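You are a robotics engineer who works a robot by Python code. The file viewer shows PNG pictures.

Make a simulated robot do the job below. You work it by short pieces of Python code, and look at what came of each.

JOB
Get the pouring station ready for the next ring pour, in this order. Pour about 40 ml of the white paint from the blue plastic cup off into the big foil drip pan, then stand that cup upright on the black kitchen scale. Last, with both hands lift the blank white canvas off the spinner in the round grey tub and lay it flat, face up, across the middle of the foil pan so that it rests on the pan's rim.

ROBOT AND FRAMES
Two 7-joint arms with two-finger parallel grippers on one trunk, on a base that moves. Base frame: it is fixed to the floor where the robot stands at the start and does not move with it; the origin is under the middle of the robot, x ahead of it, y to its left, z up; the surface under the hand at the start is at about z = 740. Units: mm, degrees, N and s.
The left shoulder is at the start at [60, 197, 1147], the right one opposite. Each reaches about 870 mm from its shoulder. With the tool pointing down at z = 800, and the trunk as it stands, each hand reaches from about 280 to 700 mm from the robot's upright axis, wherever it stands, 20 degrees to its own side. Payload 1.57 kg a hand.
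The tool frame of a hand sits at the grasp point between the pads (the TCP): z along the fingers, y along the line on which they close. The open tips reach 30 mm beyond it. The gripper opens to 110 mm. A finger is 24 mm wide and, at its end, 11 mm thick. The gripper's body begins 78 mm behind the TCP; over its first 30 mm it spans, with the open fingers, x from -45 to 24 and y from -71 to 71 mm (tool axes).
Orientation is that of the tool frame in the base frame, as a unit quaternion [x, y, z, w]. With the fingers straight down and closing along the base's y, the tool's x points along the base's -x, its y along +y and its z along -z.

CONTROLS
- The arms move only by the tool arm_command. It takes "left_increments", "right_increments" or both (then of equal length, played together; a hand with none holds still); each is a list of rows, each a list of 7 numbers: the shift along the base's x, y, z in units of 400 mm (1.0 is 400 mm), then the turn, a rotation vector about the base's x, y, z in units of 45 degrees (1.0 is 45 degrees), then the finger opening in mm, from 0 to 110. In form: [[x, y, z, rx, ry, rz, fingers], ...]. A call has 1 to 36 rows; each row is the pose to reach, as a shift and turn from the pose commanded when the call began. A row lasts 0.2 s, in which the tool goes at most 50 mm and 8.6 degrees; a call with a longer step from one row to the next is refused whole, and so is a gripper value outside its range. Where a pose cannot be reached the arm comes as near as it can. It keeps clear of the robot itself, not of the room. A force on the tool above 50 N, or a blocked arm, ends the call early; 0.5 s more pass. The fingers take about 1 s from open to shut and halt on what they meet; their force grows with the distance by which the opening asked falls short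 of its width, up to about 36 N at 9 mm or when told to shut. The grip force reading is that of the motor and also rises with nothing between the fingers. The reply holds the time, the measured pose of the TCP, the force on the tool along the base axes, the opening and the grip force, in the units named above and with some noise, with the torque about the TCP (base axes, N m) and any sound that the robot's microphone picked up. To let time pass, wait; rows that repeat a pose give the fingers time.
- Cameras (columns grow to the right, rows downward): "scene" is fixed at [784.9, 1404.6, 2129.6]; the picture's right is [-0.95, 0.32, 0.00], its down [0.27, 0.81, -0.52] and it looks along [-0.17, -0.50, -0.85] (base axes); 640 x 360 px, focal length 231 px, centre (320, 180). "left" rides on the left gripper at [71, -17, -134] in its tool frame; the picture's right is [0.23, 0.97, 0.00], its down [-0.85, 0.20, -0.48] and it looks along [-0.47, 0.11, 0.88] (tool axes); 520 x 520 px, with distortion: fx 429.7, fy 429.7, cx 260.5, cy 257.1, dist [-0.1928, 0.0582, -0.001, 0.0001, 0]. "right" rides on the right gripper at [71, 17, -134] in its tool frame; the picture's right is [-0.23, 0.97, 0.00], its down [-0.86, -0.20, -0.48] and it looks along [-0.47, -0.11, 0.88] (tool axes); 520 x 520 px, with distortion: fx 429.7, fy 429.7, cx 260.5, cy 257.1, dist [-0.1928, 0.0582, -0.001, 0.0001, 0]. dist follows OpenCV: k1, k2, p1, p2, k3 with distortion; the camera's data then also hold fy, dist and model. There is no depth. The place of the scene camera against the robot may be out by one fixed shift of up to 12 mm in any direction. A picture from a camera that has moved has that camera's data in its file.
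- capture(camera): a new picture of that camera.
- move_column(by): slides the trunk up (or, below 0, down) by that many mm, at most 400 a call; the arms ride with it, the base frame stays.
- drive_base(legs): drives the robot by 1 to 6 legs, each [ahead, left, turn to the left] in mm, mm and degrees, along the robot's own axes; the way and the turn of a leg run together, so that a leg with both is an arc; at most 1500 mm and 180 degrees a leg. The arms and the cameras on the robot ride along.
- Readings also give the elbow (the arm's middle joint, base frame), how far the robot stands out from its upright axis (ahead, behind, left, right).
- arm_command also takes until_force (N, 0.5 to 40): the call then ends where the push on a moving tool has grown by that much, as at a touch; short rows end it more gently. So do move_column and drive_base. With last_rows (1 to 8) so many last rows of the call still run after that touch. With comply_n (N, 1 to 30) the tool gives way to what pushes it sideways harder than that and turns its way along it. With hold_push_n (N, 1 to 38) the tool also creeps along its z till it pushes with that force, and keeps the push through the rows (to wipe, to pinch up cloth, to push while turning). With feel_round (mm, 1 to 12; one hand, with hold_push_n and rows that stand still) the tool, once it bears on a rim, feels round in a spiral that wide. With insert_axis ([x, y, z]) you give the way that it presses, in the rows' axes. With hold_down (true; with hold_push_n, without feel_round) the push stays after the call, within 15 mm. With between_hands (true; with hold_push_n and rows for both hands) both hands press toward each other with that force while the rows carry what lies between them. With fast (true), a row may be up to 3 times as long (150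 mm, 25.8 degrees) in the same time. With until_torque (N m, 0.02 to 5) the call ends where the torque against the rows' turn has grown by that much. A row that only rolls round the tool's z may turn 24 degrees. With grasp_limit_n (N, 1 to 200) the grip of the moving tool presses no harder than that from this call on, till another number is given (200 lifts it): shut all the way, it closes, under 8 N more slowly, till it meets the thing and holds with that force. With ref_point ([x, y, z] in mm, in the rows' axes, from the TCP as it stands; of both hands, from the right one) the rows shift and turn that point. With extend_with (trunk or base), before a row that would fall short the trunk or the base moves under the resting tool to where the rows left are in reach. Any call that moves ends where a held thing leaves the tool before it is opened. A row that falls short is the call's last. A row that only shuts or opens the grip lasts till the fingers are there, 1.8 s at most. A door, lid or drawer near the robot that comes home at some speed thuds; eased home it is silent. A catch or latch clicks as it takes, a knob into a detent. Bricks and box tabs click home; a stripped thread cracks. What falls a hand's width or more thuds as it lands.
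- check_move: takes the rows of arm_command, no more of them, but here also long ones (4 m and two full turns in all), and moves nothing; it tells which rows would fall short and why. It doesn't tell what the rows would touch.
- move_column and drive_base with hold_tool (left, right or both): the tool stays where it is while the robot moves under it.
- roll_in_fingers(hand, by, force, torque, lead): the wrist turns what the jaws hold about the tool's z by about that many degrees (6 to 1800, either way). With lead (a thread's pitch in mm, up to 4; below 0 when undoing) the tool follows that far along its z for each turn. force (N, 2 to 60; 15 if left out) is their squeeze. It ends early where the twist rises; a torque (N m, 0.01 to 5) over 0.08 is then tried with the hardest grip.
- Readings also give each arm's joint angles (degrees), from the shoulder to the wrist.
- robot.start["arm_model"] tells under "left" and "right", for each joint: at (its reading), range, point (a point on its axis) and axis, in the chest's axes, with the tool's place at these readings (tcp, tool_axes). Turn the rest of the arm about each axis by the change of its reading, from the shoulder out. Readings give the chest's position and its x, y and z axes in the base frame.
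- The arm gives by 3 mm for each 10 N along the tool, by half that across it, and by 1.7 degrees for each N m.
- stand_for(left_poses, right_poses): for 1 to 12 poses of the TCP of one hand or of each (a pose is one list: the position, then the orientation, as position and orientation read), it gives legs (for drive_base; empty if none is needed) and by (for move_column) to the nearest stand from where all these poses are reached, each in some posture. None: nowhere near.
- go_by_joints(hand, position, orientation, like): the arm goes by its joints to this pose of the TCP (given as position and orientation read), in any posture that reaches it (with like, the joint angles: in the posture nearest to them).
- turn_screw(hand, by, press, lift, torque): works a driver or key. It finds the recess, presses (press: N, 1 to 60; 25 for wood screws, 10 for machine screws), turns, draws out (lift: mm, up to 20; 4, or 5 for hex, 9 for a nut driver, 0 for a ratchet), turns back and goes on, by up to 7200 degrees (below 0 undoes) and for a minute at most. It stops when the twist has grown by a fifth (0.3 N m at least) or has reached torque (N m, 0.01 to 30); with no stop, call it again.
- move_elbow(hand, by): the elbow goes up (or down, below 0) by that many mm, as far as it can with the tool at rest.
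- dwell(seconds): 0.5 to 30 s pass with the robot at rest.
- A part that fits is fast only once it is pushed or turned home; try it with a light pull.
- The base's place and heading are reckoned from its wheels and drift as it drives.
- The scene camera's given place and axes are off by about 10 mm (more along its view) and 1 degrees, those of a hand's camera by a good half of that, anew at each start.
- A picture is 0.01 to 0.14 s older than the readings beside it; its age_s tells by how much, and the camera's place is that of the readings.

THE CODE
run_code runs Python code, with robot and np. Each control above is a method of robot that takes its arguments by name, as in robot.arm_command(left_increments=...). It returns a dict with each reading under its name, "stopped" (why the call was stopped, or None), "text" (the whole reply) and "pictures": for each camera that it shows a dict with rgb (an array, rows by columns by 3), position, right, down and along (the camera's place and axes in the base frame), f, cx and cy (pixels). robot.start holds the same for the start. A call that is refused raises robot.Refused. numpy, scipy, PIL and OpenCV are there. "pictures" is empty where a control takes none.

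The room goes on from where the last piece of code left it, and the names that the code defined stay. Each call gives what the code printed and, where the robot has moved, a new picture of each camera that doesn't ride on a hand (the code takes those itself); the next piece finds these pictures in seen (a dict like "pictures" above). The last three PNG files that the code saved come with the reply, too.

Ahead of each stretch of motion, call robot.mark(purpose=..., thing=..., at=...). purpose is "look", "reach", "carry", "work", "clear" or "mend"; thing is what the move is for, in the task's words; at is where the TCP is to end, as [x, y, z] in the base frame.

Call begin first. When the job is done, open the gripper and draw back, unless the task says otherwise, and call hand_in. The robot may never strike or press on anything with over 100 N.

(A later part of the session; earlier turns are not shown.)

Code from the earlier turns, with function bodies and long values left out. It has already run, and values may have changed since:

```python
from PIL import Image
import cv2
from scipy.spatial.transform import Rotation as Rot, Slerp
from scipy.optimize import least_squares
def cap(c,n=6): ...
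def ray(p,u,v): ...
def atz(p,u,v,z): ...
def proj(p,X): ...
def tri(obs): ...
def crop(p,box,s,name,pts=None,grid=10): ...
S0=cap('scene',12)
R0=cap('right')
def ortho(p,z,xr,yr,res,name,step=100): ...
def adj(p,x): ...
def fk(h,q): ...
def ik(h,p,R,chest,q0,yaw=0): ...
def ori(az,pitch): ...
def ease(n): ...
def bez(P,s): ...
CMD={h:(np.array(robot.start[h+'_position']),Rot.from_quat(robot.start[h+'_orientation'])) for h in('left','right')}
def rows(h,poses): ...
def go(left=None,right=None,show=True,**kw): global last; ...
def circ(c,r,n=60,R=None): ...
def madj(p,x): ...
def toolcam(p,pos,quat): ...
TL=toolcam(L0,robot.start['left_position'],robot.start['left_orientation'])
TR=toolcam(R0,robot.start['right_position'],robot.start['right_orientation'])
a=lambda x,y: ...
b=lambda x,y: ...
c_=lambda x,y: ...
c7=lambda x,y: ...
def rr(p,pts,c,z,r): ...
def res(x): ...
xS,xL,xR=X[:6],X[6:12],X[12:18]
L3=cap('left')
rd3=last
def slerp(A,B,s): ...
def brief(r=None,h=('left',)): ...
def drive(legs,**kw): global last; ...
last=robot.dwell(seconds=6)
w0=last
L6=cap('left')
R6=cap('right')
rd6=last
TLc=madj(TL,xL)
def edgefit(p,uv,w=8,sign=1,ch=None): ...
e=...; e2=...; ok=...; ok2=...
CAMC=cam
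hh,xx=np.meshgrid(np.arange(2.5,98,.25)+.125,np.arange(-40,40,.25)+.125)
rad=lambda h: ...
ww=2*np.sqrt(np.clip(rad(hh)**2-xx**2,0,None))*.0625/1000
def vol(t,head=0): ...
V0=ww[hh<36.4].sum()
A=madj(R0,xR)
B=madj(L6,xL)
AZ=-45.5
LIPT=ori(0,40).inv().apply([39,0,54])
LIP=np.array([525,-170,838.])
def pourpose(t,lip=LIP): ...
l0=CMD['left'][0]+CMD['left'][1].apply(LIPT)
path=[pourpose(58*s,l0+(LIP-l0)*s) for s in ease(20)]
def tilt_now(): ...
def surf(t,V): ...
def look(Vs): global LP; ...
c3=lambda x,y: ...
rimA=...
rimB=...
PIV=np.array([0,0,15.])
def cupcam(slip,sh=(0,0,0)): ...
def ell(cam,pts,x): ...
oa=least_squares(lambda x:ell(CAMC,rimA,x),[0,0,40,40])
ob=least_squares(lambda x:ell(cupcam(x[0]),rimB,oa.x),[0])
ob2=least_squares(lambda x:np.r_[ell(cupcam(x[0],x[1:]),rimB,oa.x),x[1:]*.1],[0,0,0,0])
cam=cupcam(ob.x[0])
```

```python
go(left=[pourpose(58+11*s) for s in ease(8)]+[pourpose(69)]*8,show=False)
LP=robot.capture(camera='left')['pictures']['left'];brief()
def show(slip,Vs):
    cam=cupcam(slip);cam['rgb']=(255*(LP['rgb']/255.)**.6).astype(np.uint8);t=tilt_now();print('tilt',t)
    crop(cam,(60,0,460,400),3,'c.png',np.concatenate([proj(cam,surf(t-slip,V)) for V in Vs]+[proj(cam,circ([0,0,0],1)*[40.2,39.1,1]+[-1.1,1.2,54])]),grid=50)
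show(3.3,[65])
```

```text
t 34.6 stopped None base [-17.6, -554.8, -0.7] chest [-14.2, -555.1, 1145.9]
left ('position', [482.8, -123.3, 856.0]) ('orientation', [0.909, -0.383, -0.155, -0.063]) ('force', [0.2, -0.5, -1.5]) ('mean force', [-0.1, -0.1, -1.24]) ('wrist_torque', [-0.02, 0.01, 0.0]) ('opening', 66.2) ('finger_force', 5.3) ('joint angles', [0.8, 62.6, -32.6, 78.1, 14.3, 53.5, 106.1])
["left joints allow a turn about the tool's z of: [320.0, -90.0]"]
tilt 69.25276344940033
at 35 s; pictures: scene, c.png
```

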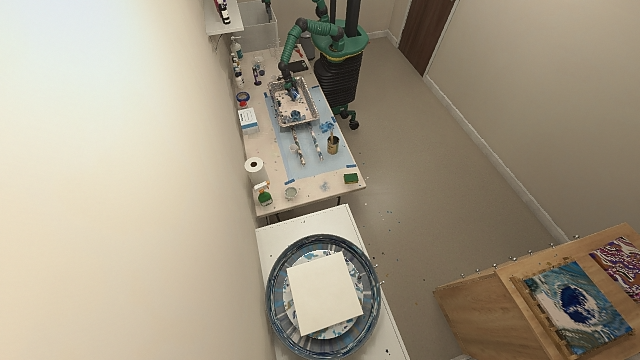

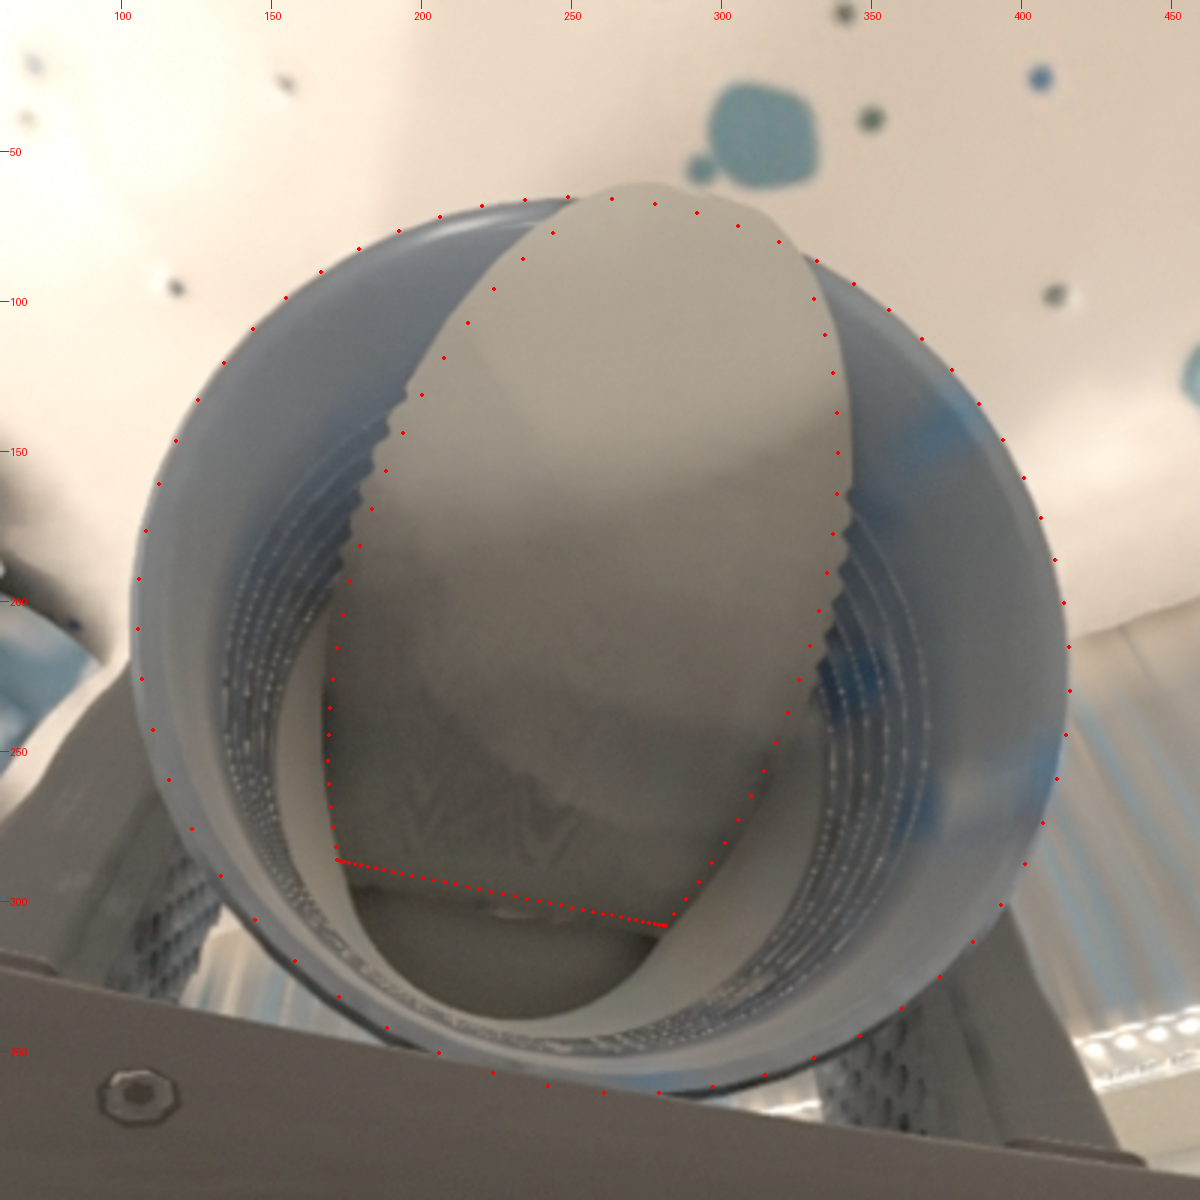

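```python
LPa=LP;ta=tilt_now()
HB=5.
ww=2*np.sqrt(np.clip(rad(hh)**2-xx**2,0,None))*.0625/1000*(hh>HB)
def wallpt(cam,u,v):
    d=ray(cam,u,v)/[1,.98,1];o=(cam['position']-[-1.3,1.2,-44])/[1,.98,1]
    r0=rad(o[2]);k=.128*d[2];a=d[0]**2+d[1]**2-k*k;b=2*(o[0]*d[0]+o[1]*d[1]-r0*k);c=o[0]**2+o[1]**2-r0*r0
    return o+d*(-b+np.sqrt(b*b-4*a*c))/(2*a)
def est(im,t,slip=3.5):
    cam=cupcam(slip);g=cv2.GaussianBlur(im[...,0].astype(np.float32),(0,0),1);tt=np.radians(t-slip)
    hgt=lambda P:(P[2]-98)*np.cos(tt)-(P[0]-rad(98))*np.sin(tt)
    lg=np.log(g+5);gx=np.gradient(lg,axis=1);hl=[];hr=[]
    for v in range(95,135,4):hl.append(hgt(wallpt(cam,185+gx[v,185:265].argmax(),v)))
    for v in range(112,160,4):hr.append(hgt(wallpt(cam,285+gx[v,285:352].argmin(),v)))
    xs=np.arange(-22,15,.1);ys=np.arange(-12,12,.5);Xg,Yg=np.meshgrid(xs,ys)
    uv=proj(cam,np.c_[Xg.ravel()-1.3,Yg.ravel()+1.2,np.full(Xg.size,HB-44)]).astype(np.float32)
    pr=cv2.remap(lg,uv[:,0].reshape(Xg.shape),uv[:,1].reshape(Xg.shape),cv2.INTER_LINEAR).mean(0)
    xb=xs[np.abs(np.gradient(pr)).argmax()];hb=hgt([xb,0,HB]);hs=(np.median(hl)+np.median(hr))/2
    return dict(t=round(t,1),hl=round(np.median(hl),1),hr=round(np.median(hr),1),xb=round(xb,1),hb=round(hb,1),Vs=round(vol(t-slip,hs),1),Vb=round(vol(t-slip,hb),1))
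def rep():
    global LP
    LP=robot.capture(camera='left')['pictures']['left'];e=est(LP['rgb'],tilt_now());print(last['time_s'],{k:float(v) for k,v in e.items()},last.get('left_mean force'));return e
go(left=[pourpose(69+2*s) for s in ease(3)]+[pourpose(71)]*7,show=False)
e=rep()
print('before',est(LPa['rgb'],ta),'V0',ww[hh<36.4].sum())
show(3.5,[(e['Vs']+e['Vb'])/2])
```

```text
36.7 {'t': 71.1, 'hl': 4.2, 'hr': 3.4, 'xb': -10.1, 'hb': 9.3, 'Vs': 65.8, 'Vb': 96.5} [0.13, 0.1, -0.93]
before {'t': np.float64(69.3), 'hl': np.float64(2.9), 'hr': np.float64(2.3), 'xb': np.float64(-11.5), 'hb': np.float64(7.2), 'Vs': np.float64(68.8), 'Vb': np.float64(94.5)} V0 79.93338541354896
tilt 71.08571968149656
at 37 s; pictures: scene, c.png
```

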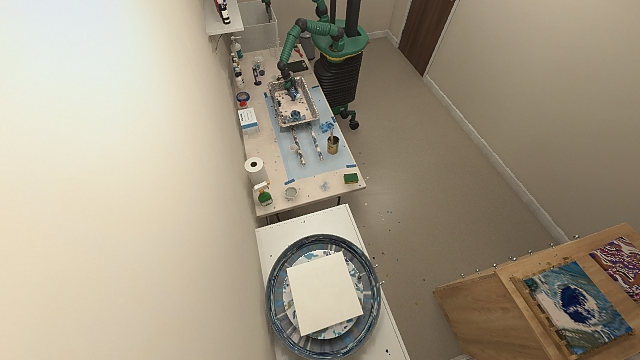

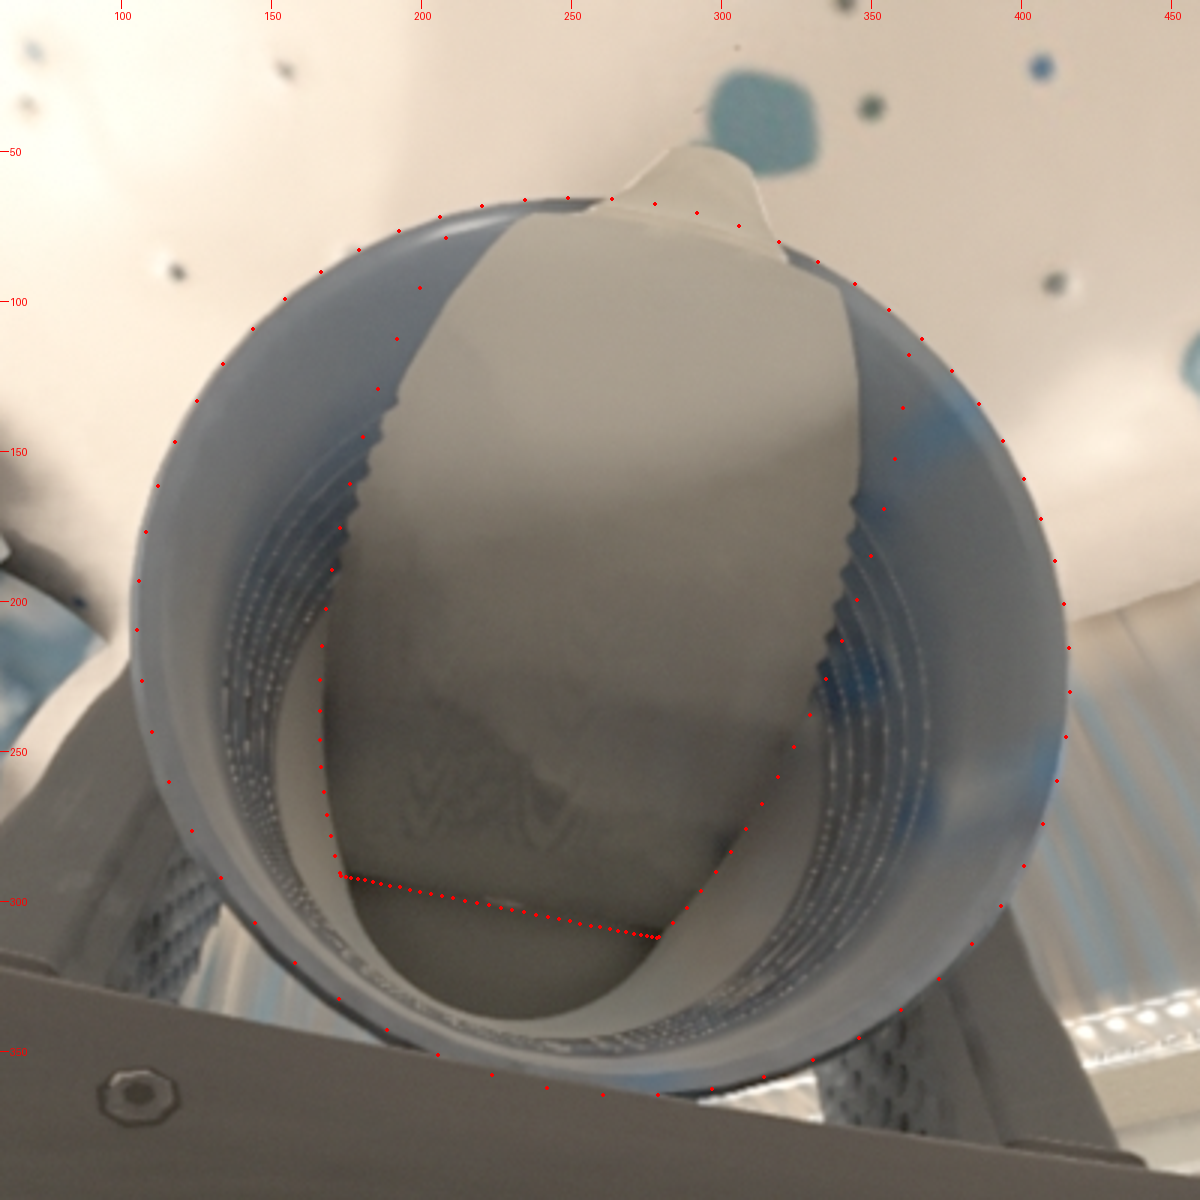

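```python
LPb=LP;HB=2.5
ww=2*np.sqrt(np.clip(rad(hh)**2-xx**2,0,None))*.0625/1000
def est(im,t,slip=3.5):
    cam=cupcam(slip);g=cv2.GaussianBlur(im[...,0].astype(np.float32),(0,0),1)
    lg=np.log(g+5);gx=np.gradient(lg,axis=1)
    Pl=np.median([wallpt(cam,180+gx[v,180:265].argmax(),v) for v in range(100,130,2)],0)
    Pr=np.median([wallpt(cam,285+gx[v,285:362].argmin(),v) for v in range(125,155,2)],0)
    xs=np.arange(-18,15,.1);ys=np.arange(-12,12,.5);Xg,Yg=np.meshgrid(xs,ys)
    uv=proj(cam,np.c_[Xg.ravel()-1.3,Yg.ravel()+1.2,np.full(Xg.size,HB-44)]).astype(np.float32)
    pr=cv2.remap(lg,uv[:,0].reshape(Xg.shape),uv[:,1].reshape(Xg.shape),cv2.INTER_LINEAR).mean(0)
    xb=xs[np.abs(np.gradient(pr)).argmax()];Pm=(Pl+Pr)/2
    tt=np.arctan2(Pm[2]-HB,Pm[0]-xb);hd=(HB-98)*np.cos(tt)-(xb-rad(98))*np.sin(tt)
    return dict(t=round(t,1),xb=round(xb,1),ts=round(np.degrees(tt),1),hd=round(hd,1),V=round(vol(np.degrees(tt),hd),1))
go(left=[pourpose(71+3*s) for s in ease(4)]+[pourpose(74)]*6,show=False)
e=rep();LPc=LP
print('a',est(LPa['rgb'],ta));print('b',est(LPb['rgb'],71.1))
def show(e,slip=3.5):
    cam=cupcam(slip);cam['rgb']=(255*(LP['rgb']/255.)**.6).astype(np.uint8)
    crop(cam,(60,0,460,400),3,'c.png',np.concatenate([proj(cam,surf(e['ts'],e['V'])),proj(cam,circ([0,0,0],1)*[40.2,39.1,1]+[-1.1,1.2,54]),proj(cam,circ([-1.3,1.2,-41.5],26))]),grid=50)
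show(e)
```

```text
42.8 {'t': 74.0, 'xb': -1.5, 'ts': 70.1, 'hd': 4.9, 'V': 61.8} [0.06, -0.08, -0.89]
a {'t': np.float64(69.3), 'xb': np.float64(-11.0), 'ts': np.float64(63.9), 'hd': np.float64(2.2), 'V': np.float64(80.4)}
b {'t': 71.1, 'xb': np.float64(-9.7), 'ts': np.float64(65.1), 'hd': np.float64(3.2), 'V': np.float64(79.6)}
at 43 s; pictures: scene, c.png
```

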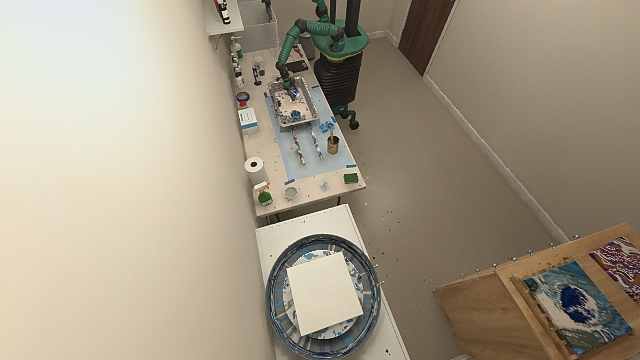

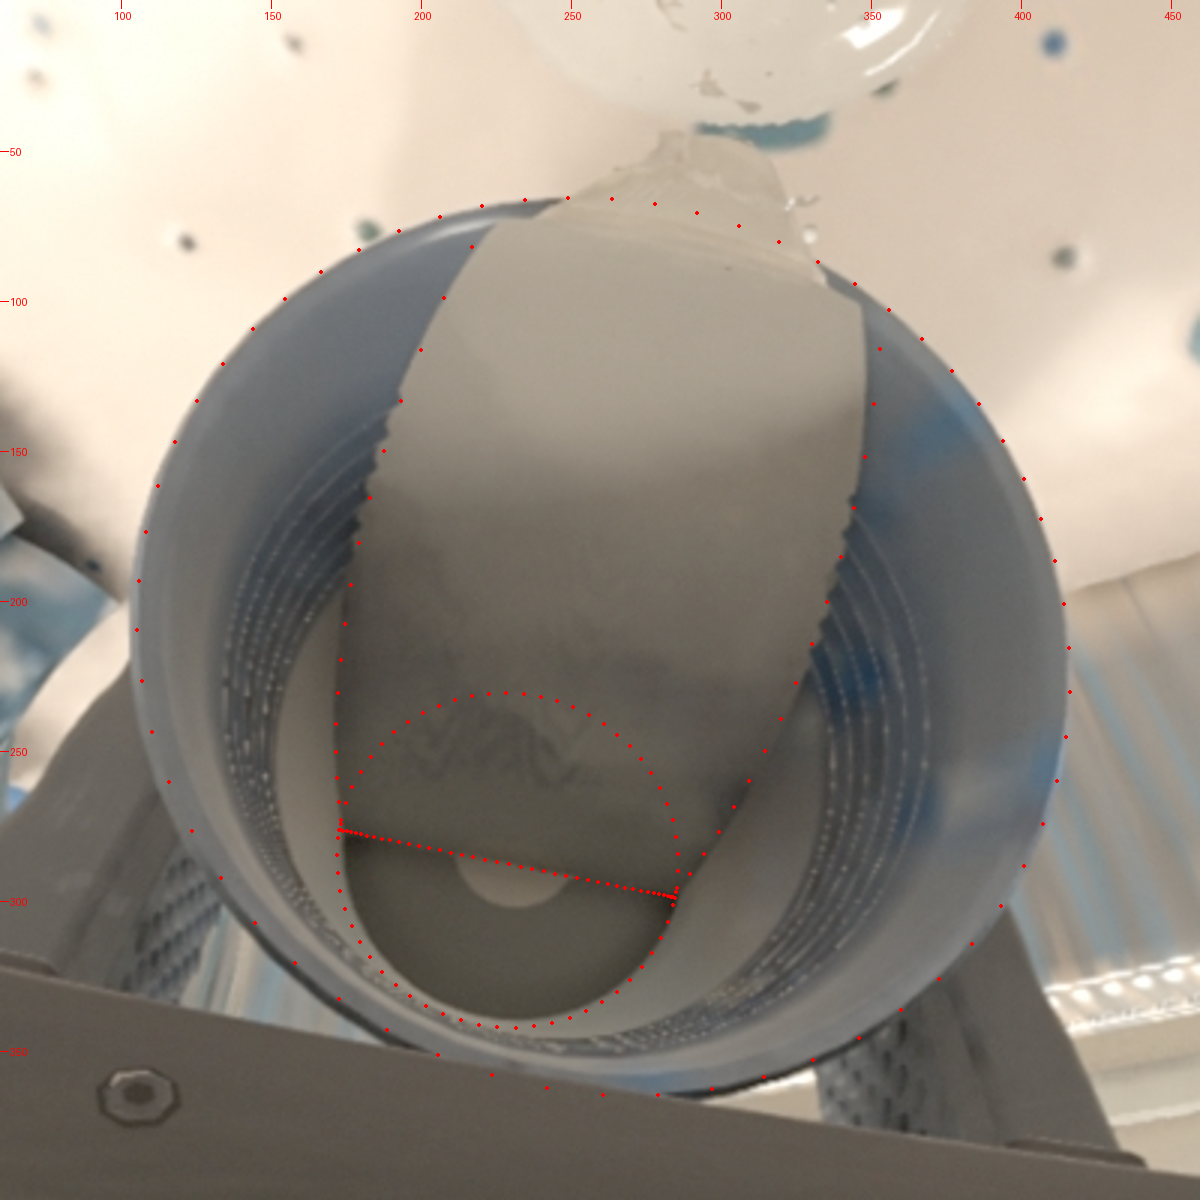

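```python
T=74.
e=rep()
for i in range(14):
    if e['V']<=42.3:break
    T2=min(T+(.6 if e['V']>44 else .2),76.5)
    go(left=[pourpose(T+(T2-T)*s) for s in(.25,.5,.75,1)],show=False);T=T2
    e=rep()
LPd=LP
lend=np.array([535,-175,975.])
ss=ease(15)
go(left=[pourpose(T*(1-s),LIP+(lend-LIP)*s**1.3) for s in ss[1:]]+[pourpose(0,lend)]*15,show=False);brief()
L7=cap('left');rd7=last
crop(L7,(0,0,520,520),2,'b.png',grid=50);LP=LPd;show(e)
```

```text
42.8 {'t': 74.0, 'xb': -0.3, 'ts': 70.0, 'hd': 3.6, 'V': 55.6} [0.06, -0.08, -0.89]
47.8 {'t': 74.6, 'xb': -0.1, 'ts': 70.1, 'hd': 3.5, 'V': 54.8} None
48.9 {'t': 75.4, 'xb': 1.2, 'ts': 71.2, 'hd': 4.2, 'V': 53.2} None
50.0 {'t': 76.2, 'xb': 2.5, 'ts': 72.0, 'hd': 4.6, 'V': 50.7} None
51.2 {'t': 76.6, 'xb': 3.2, 'ts': 71.9, 'hd': 3.7, 'V': 46.8} None
52.3 {'t': 76.6, 'xb': 3.7, 'ts': 72.1, 'hd': 3.5, 'V': 45.2} None
53.3 {'t': 76.6, 'xb': 3.8, 'ts': 72.0, 'hd': 3.3, 'V': 44.5} [0.0, 0.15, -0.53]
54.3 {'t': 76.6, 'xb': 4.1, 'ts': 72.1, 'hd': 3.1, 'V': 43.3} [0.07, 0.06, -0.35]
55.3 {'t': 76.6, 'xb': 4.1, 'ts': 72.1, 'hd': 3.1, 'V': 43.3} [0.0, -0.11, -0.59]
56.3 {'t': 76.6, 'xb': 4.1, 'ts': 71.9, 'hd': 2.9, 'V': 42.8} [0.29, 0.15, -0.57]
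57.4 {'t': 76.6, 'xb': 4.1, 'ts': 71.9, 'hd': 2.9, 'V': 42.8} [0.1, -0.34, -0.63]
58.4 {'t': 76.6, 'xb': 4.3, 'ts': 72.1, 'hd': 2.9, 'V': 42.4} [-0.17, 0.17, -0.74]
59.4 {'t': 76.7, 'xb': 4.4, 'ts': 72.1, 'hd': 2.8, 'V': 41.9} [0.07, -0.15, -0.51]
t 65.4 stopped None base [-17.6, -554.8, -0.7] chest [-14.9, -554.4, 1145.2]
left ('position', [511.0, -147.9, 922.8]) ('orientation', [0.836, -0.352, 0.388, 0.165]) ('force', [0.1, 0.1, -0.3]) ('mean force', [0.04, 0.15, -0.6]) ('wrist_torque', [0.0, 0.0, -0.02]) ('opening', 66.0) ('finger_force', 5.5) ('joint angles', [53.2, 52.8, 9.3, 91.2, 55.5, 55.1, 46.8])
["left joints allow a turn about the tool's z of: [290.0, -130.0]"]
at 65 s; pictures: scene, b.png, c.png
```

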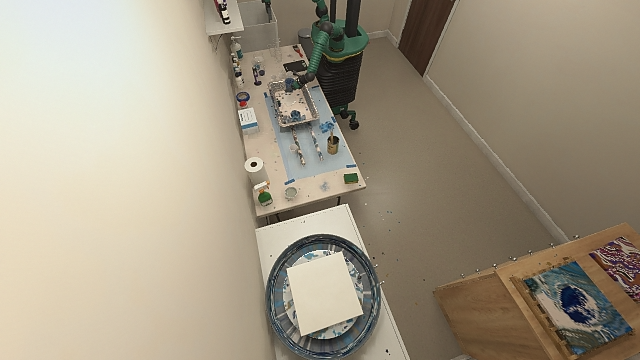

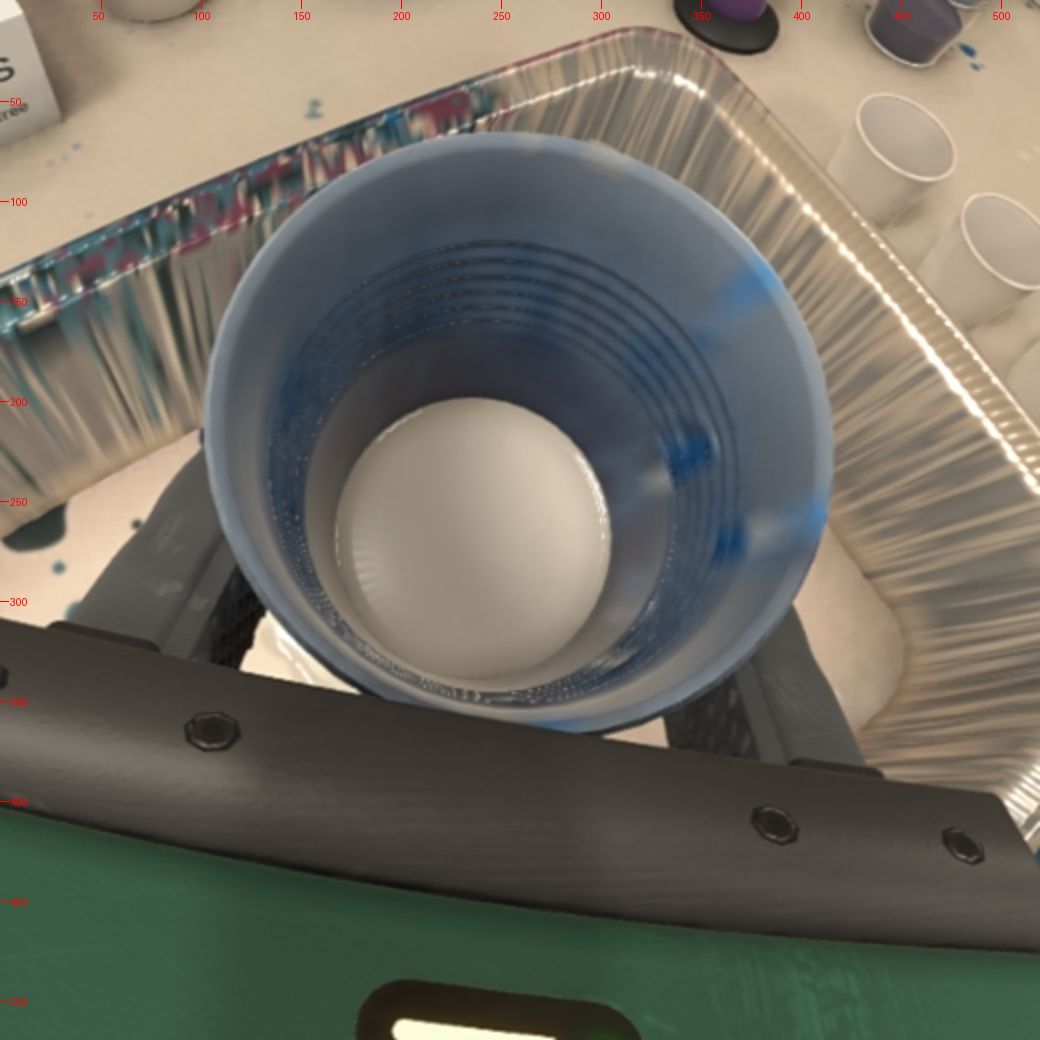

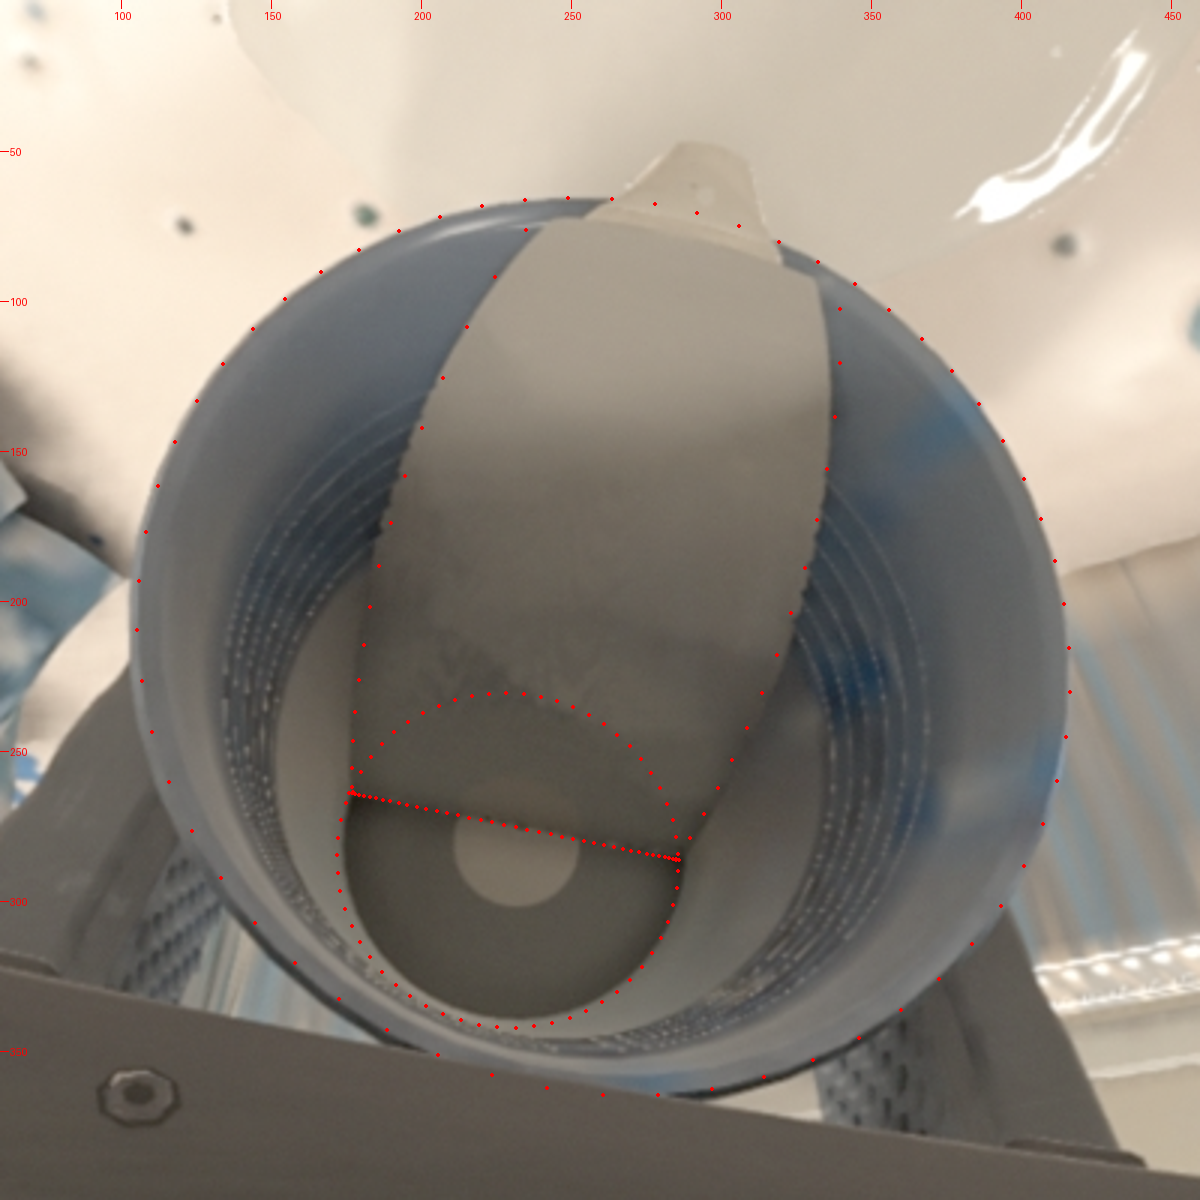

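```python
for nm,LL,sl,h0 in(('L6',L6,0,35),('L7',L7,4,20)):
    cam=cupcam(sl);cam['rgb']=LL['rgb']
    e2,st=edgefit(cam,proj(cam,circ([-1,1,h0-44],rad(h0))),w=5,sign=-1,ch=lambda g:g[...,0]);ok2=(e2[:,1]<300)&(st>1.)
    o3=least_squares(lambda x:rr(cam,e2[ok2],x[:2],x[2]-44,rad(x[2])*.99),[0,0,h0],loss='soft_l1',f_scale=.2);h=o3.x[2]
    print(nm,o3.x,np.pi*(h-2.5)/3*(rad(h)**2+rad(h)*rad(2.5)+rad(2.5)**2)/1000)
rimC=[(x/2-.5,y/2-.5) for x,y in[(205,425),(500,131),(834,455),(560,734),(300,634),(750,652),(750,241),(260,256)]]
ob=least_squares(lambda x:ell(cupcam(x[0]),rimC,oa.x),[0]);print(ob.x,ob.fun)
S1=adj(S0,xS)
print('scale',[atz(S1,*q,756) for q in [(282.3,64),(303.5,59.3),(308,68),(286.5,73)]])
A=madj(R0,xR);B=madj(R6,xR)
print('text H',tri([(A,17,110),(B,490,107)]))
print('dot',atz(A,22,147,738),atz(B,460,55,738),atz(A,74,172,738),atz(B,505.5,90,738))
ortho(A,756,(300,600),(-800,-450),.5,'a.png',50);ortho(B,756,(300,600),(-900,-550),.5,'b.png',50);ortho(S1,756,(150,600),(-900,-450),.5,'c.png',50)
```

```text
L6 [-0.2  1.  34.3] 78.85920054399692
L7 [ 1.2  0.7 23.5] 49.47594082343381
[4.4] [ 0.7  0.1  0.1 -0.2  0.1 -0.1  0.1  0. ]
scale [array([ 456.7, -710.9,  756. ]), array([ 239.2, -719.8,  756. ]), array([ 237.8, -572.5,  756. ]), array([ 452.5, -562.9,  756. ])]
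text H (array([ 486.8, -622.4,  781.9]), [array([ 5.6, 44.8]), array([  4.7, -48. ])])
dot [ 481.7 -646.1  738. ] [ 481.4 -644.3  738. ] [ 533.2 -588.9  738. ] [ 534.3 -586.7  738. ]
at 65 s; pictures: a.png, b.png, c.png
```

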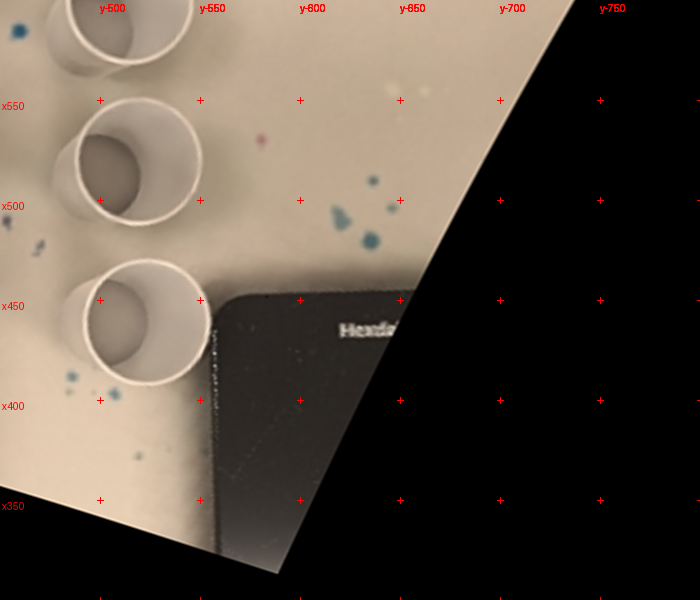

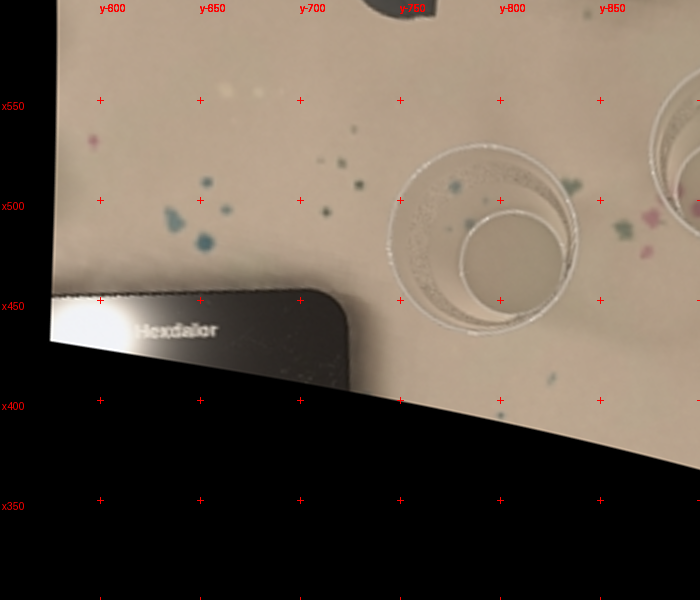

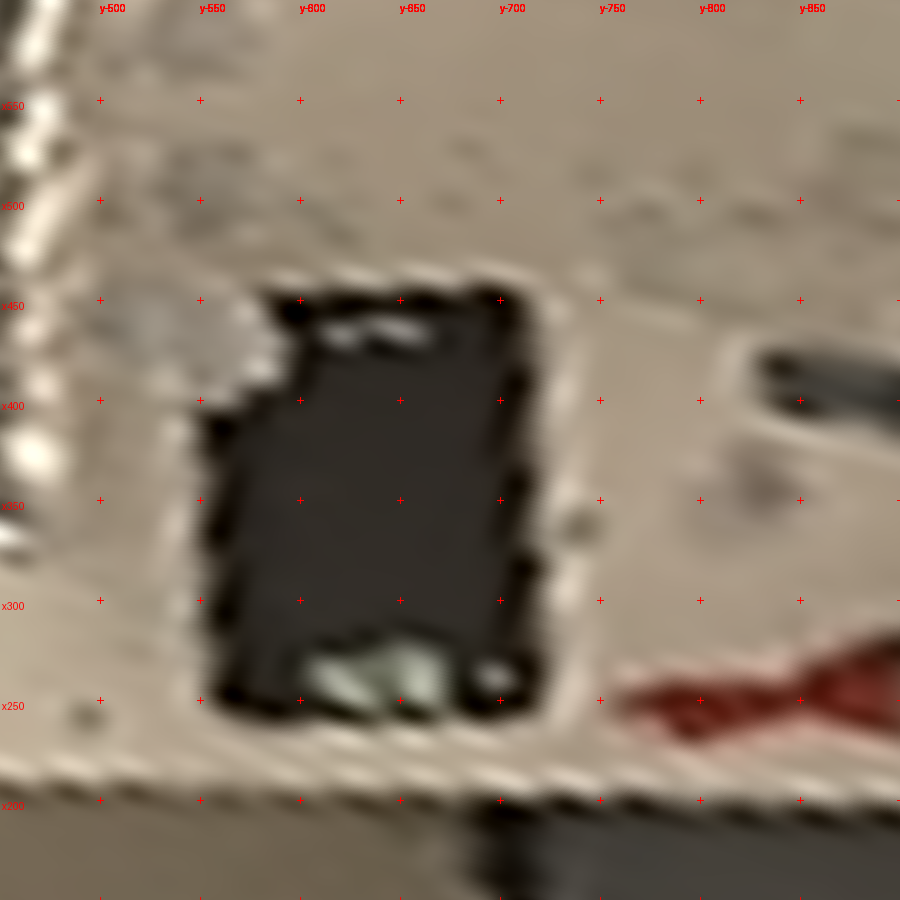

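```python
def gam(p,g=.6):
    q=dict(p);q['rgb']=(255*(p['rgb']/255.)**g).astype(np.uint8);return q
L7b=cap('left',8)
crop(gam(L6),(140,170,340,370),5,'a.png');crop(gam(L7b),(140,170,340,370),5,'b.png');crop(gam(LPd,.45),(140,170,340,370),5,'c.png')
```

```text
at 65 s; pictures: a.png, b.png, c.png
```

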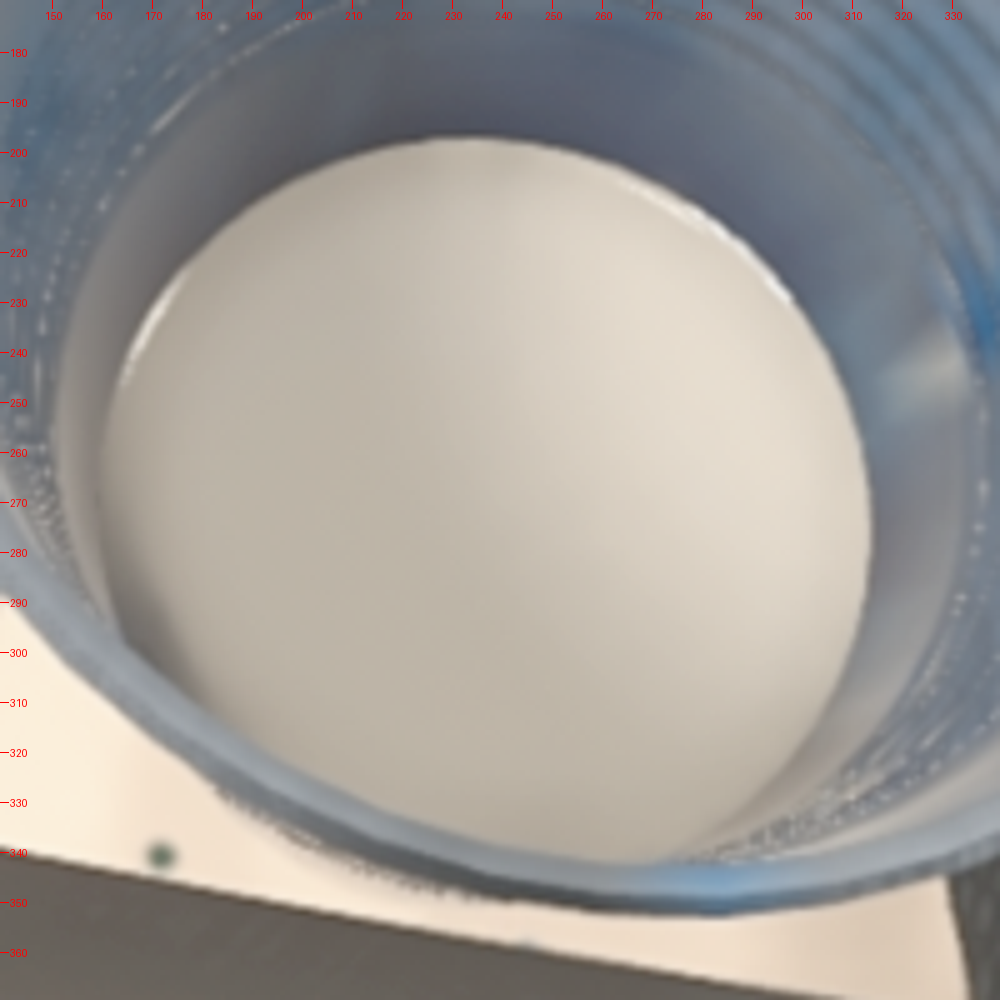

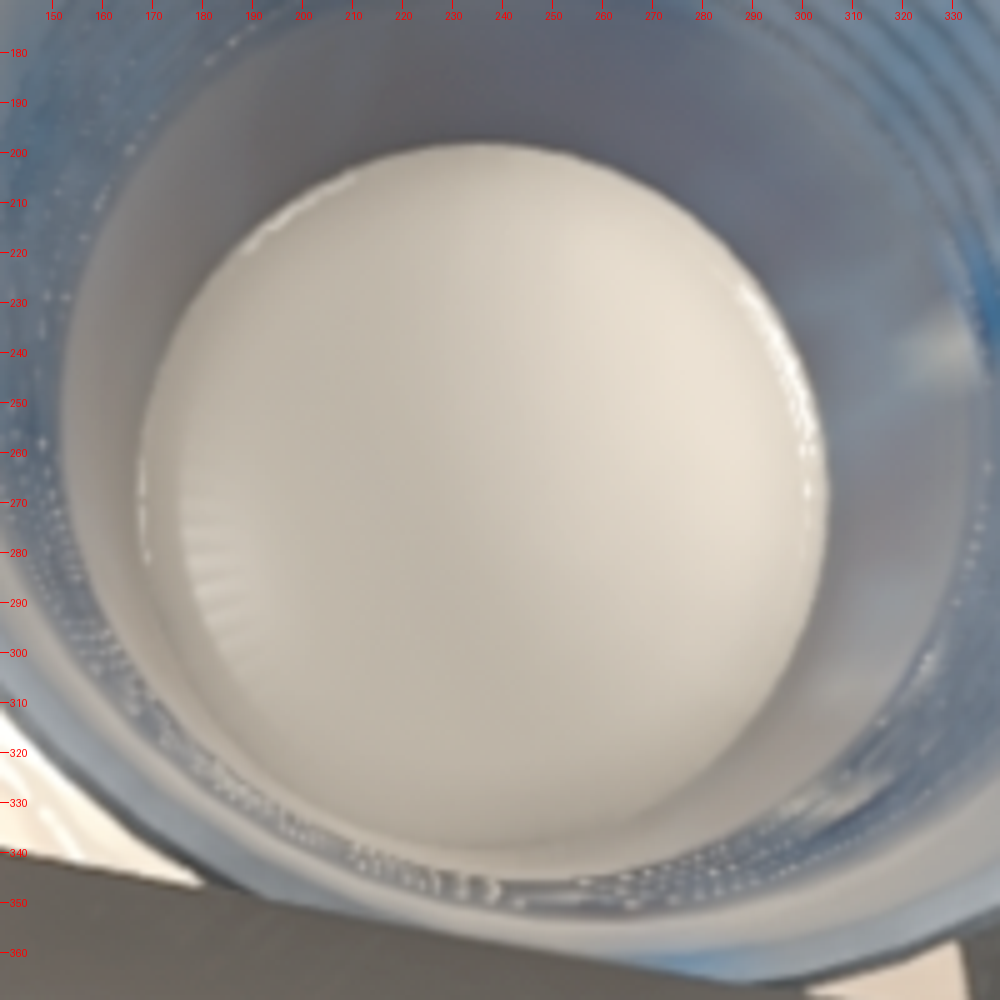

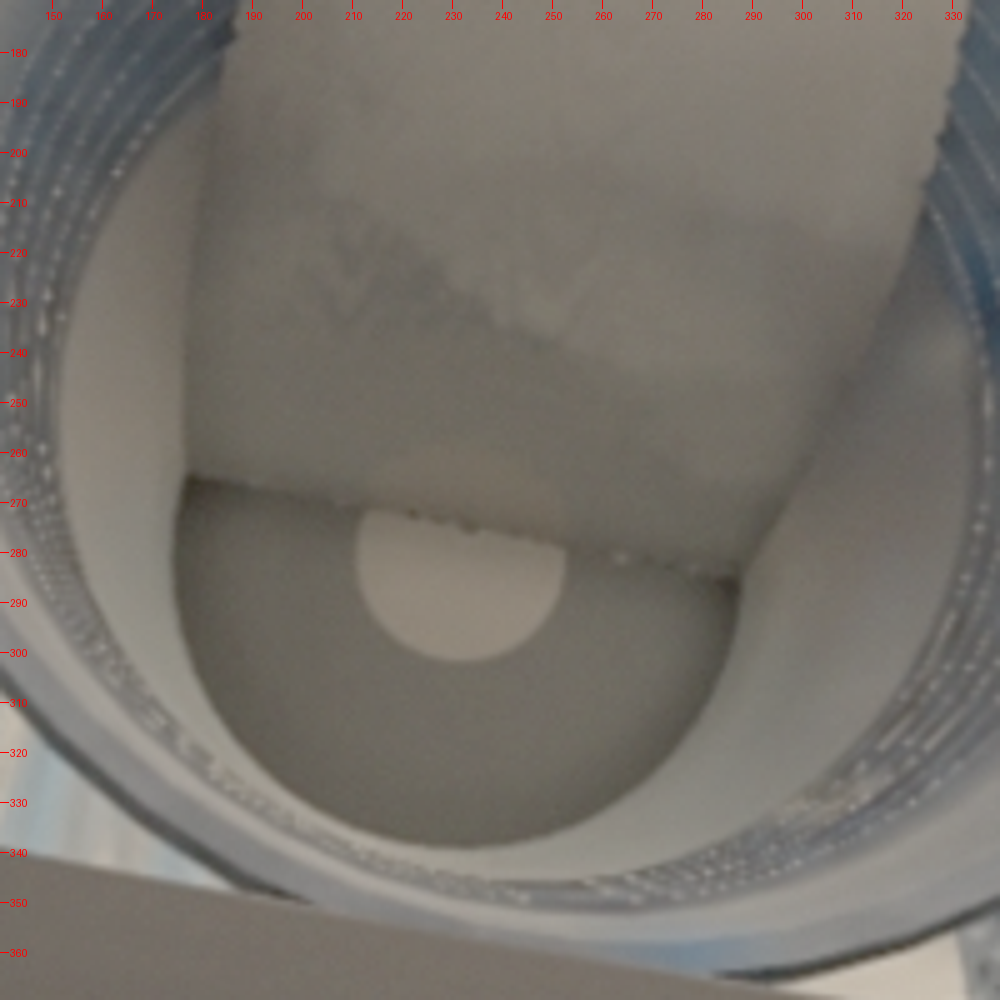

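```python
print(w0['right_mean force'],rd7.get('right_mean force'))
last=robot.dwell(seconds=8);brief();print(last['right_mean force']);w1=last
L8=cap('left',8)
crop(gam(L8),(140,170,340,370),5,'b.png');crop(gam(L3),(140,170,340,370),5,'a.png')
Image.fromarray(np.concatenate([LPc['rgb'],LPd['rgb']],1)).resize((1560,780),Image.BICUBIC).save('c.png')
```

```text
[0.02, 0.01, 0.07] [-0.04, 0.04, 0.07]
t 73.4 stopped None base [-17.6, -554.8, -0.7] chest [-14.9, -554.4, 1145.2]
left ('position', [511.0, -147.9, 922.8]) ('orientation', [0.836, -0.352, 0.388, 0.165]) ('force', [0.3, -0.3, 0.0]) ('mean force', [-0.03, 0.05, -0.59]) ('wrist_torque', [-0.04, 0.0, -0.02]) ('opening', 66.0) ('finger_force', 5.1) ('joint angles', [53.2, 52.8, 9.3, 91.2, 55.5, 55.1, 46.8])
[-0.05, 0.14, 0.09]
at 73 s; pictures: scene, b.png, a.png, c.png
```

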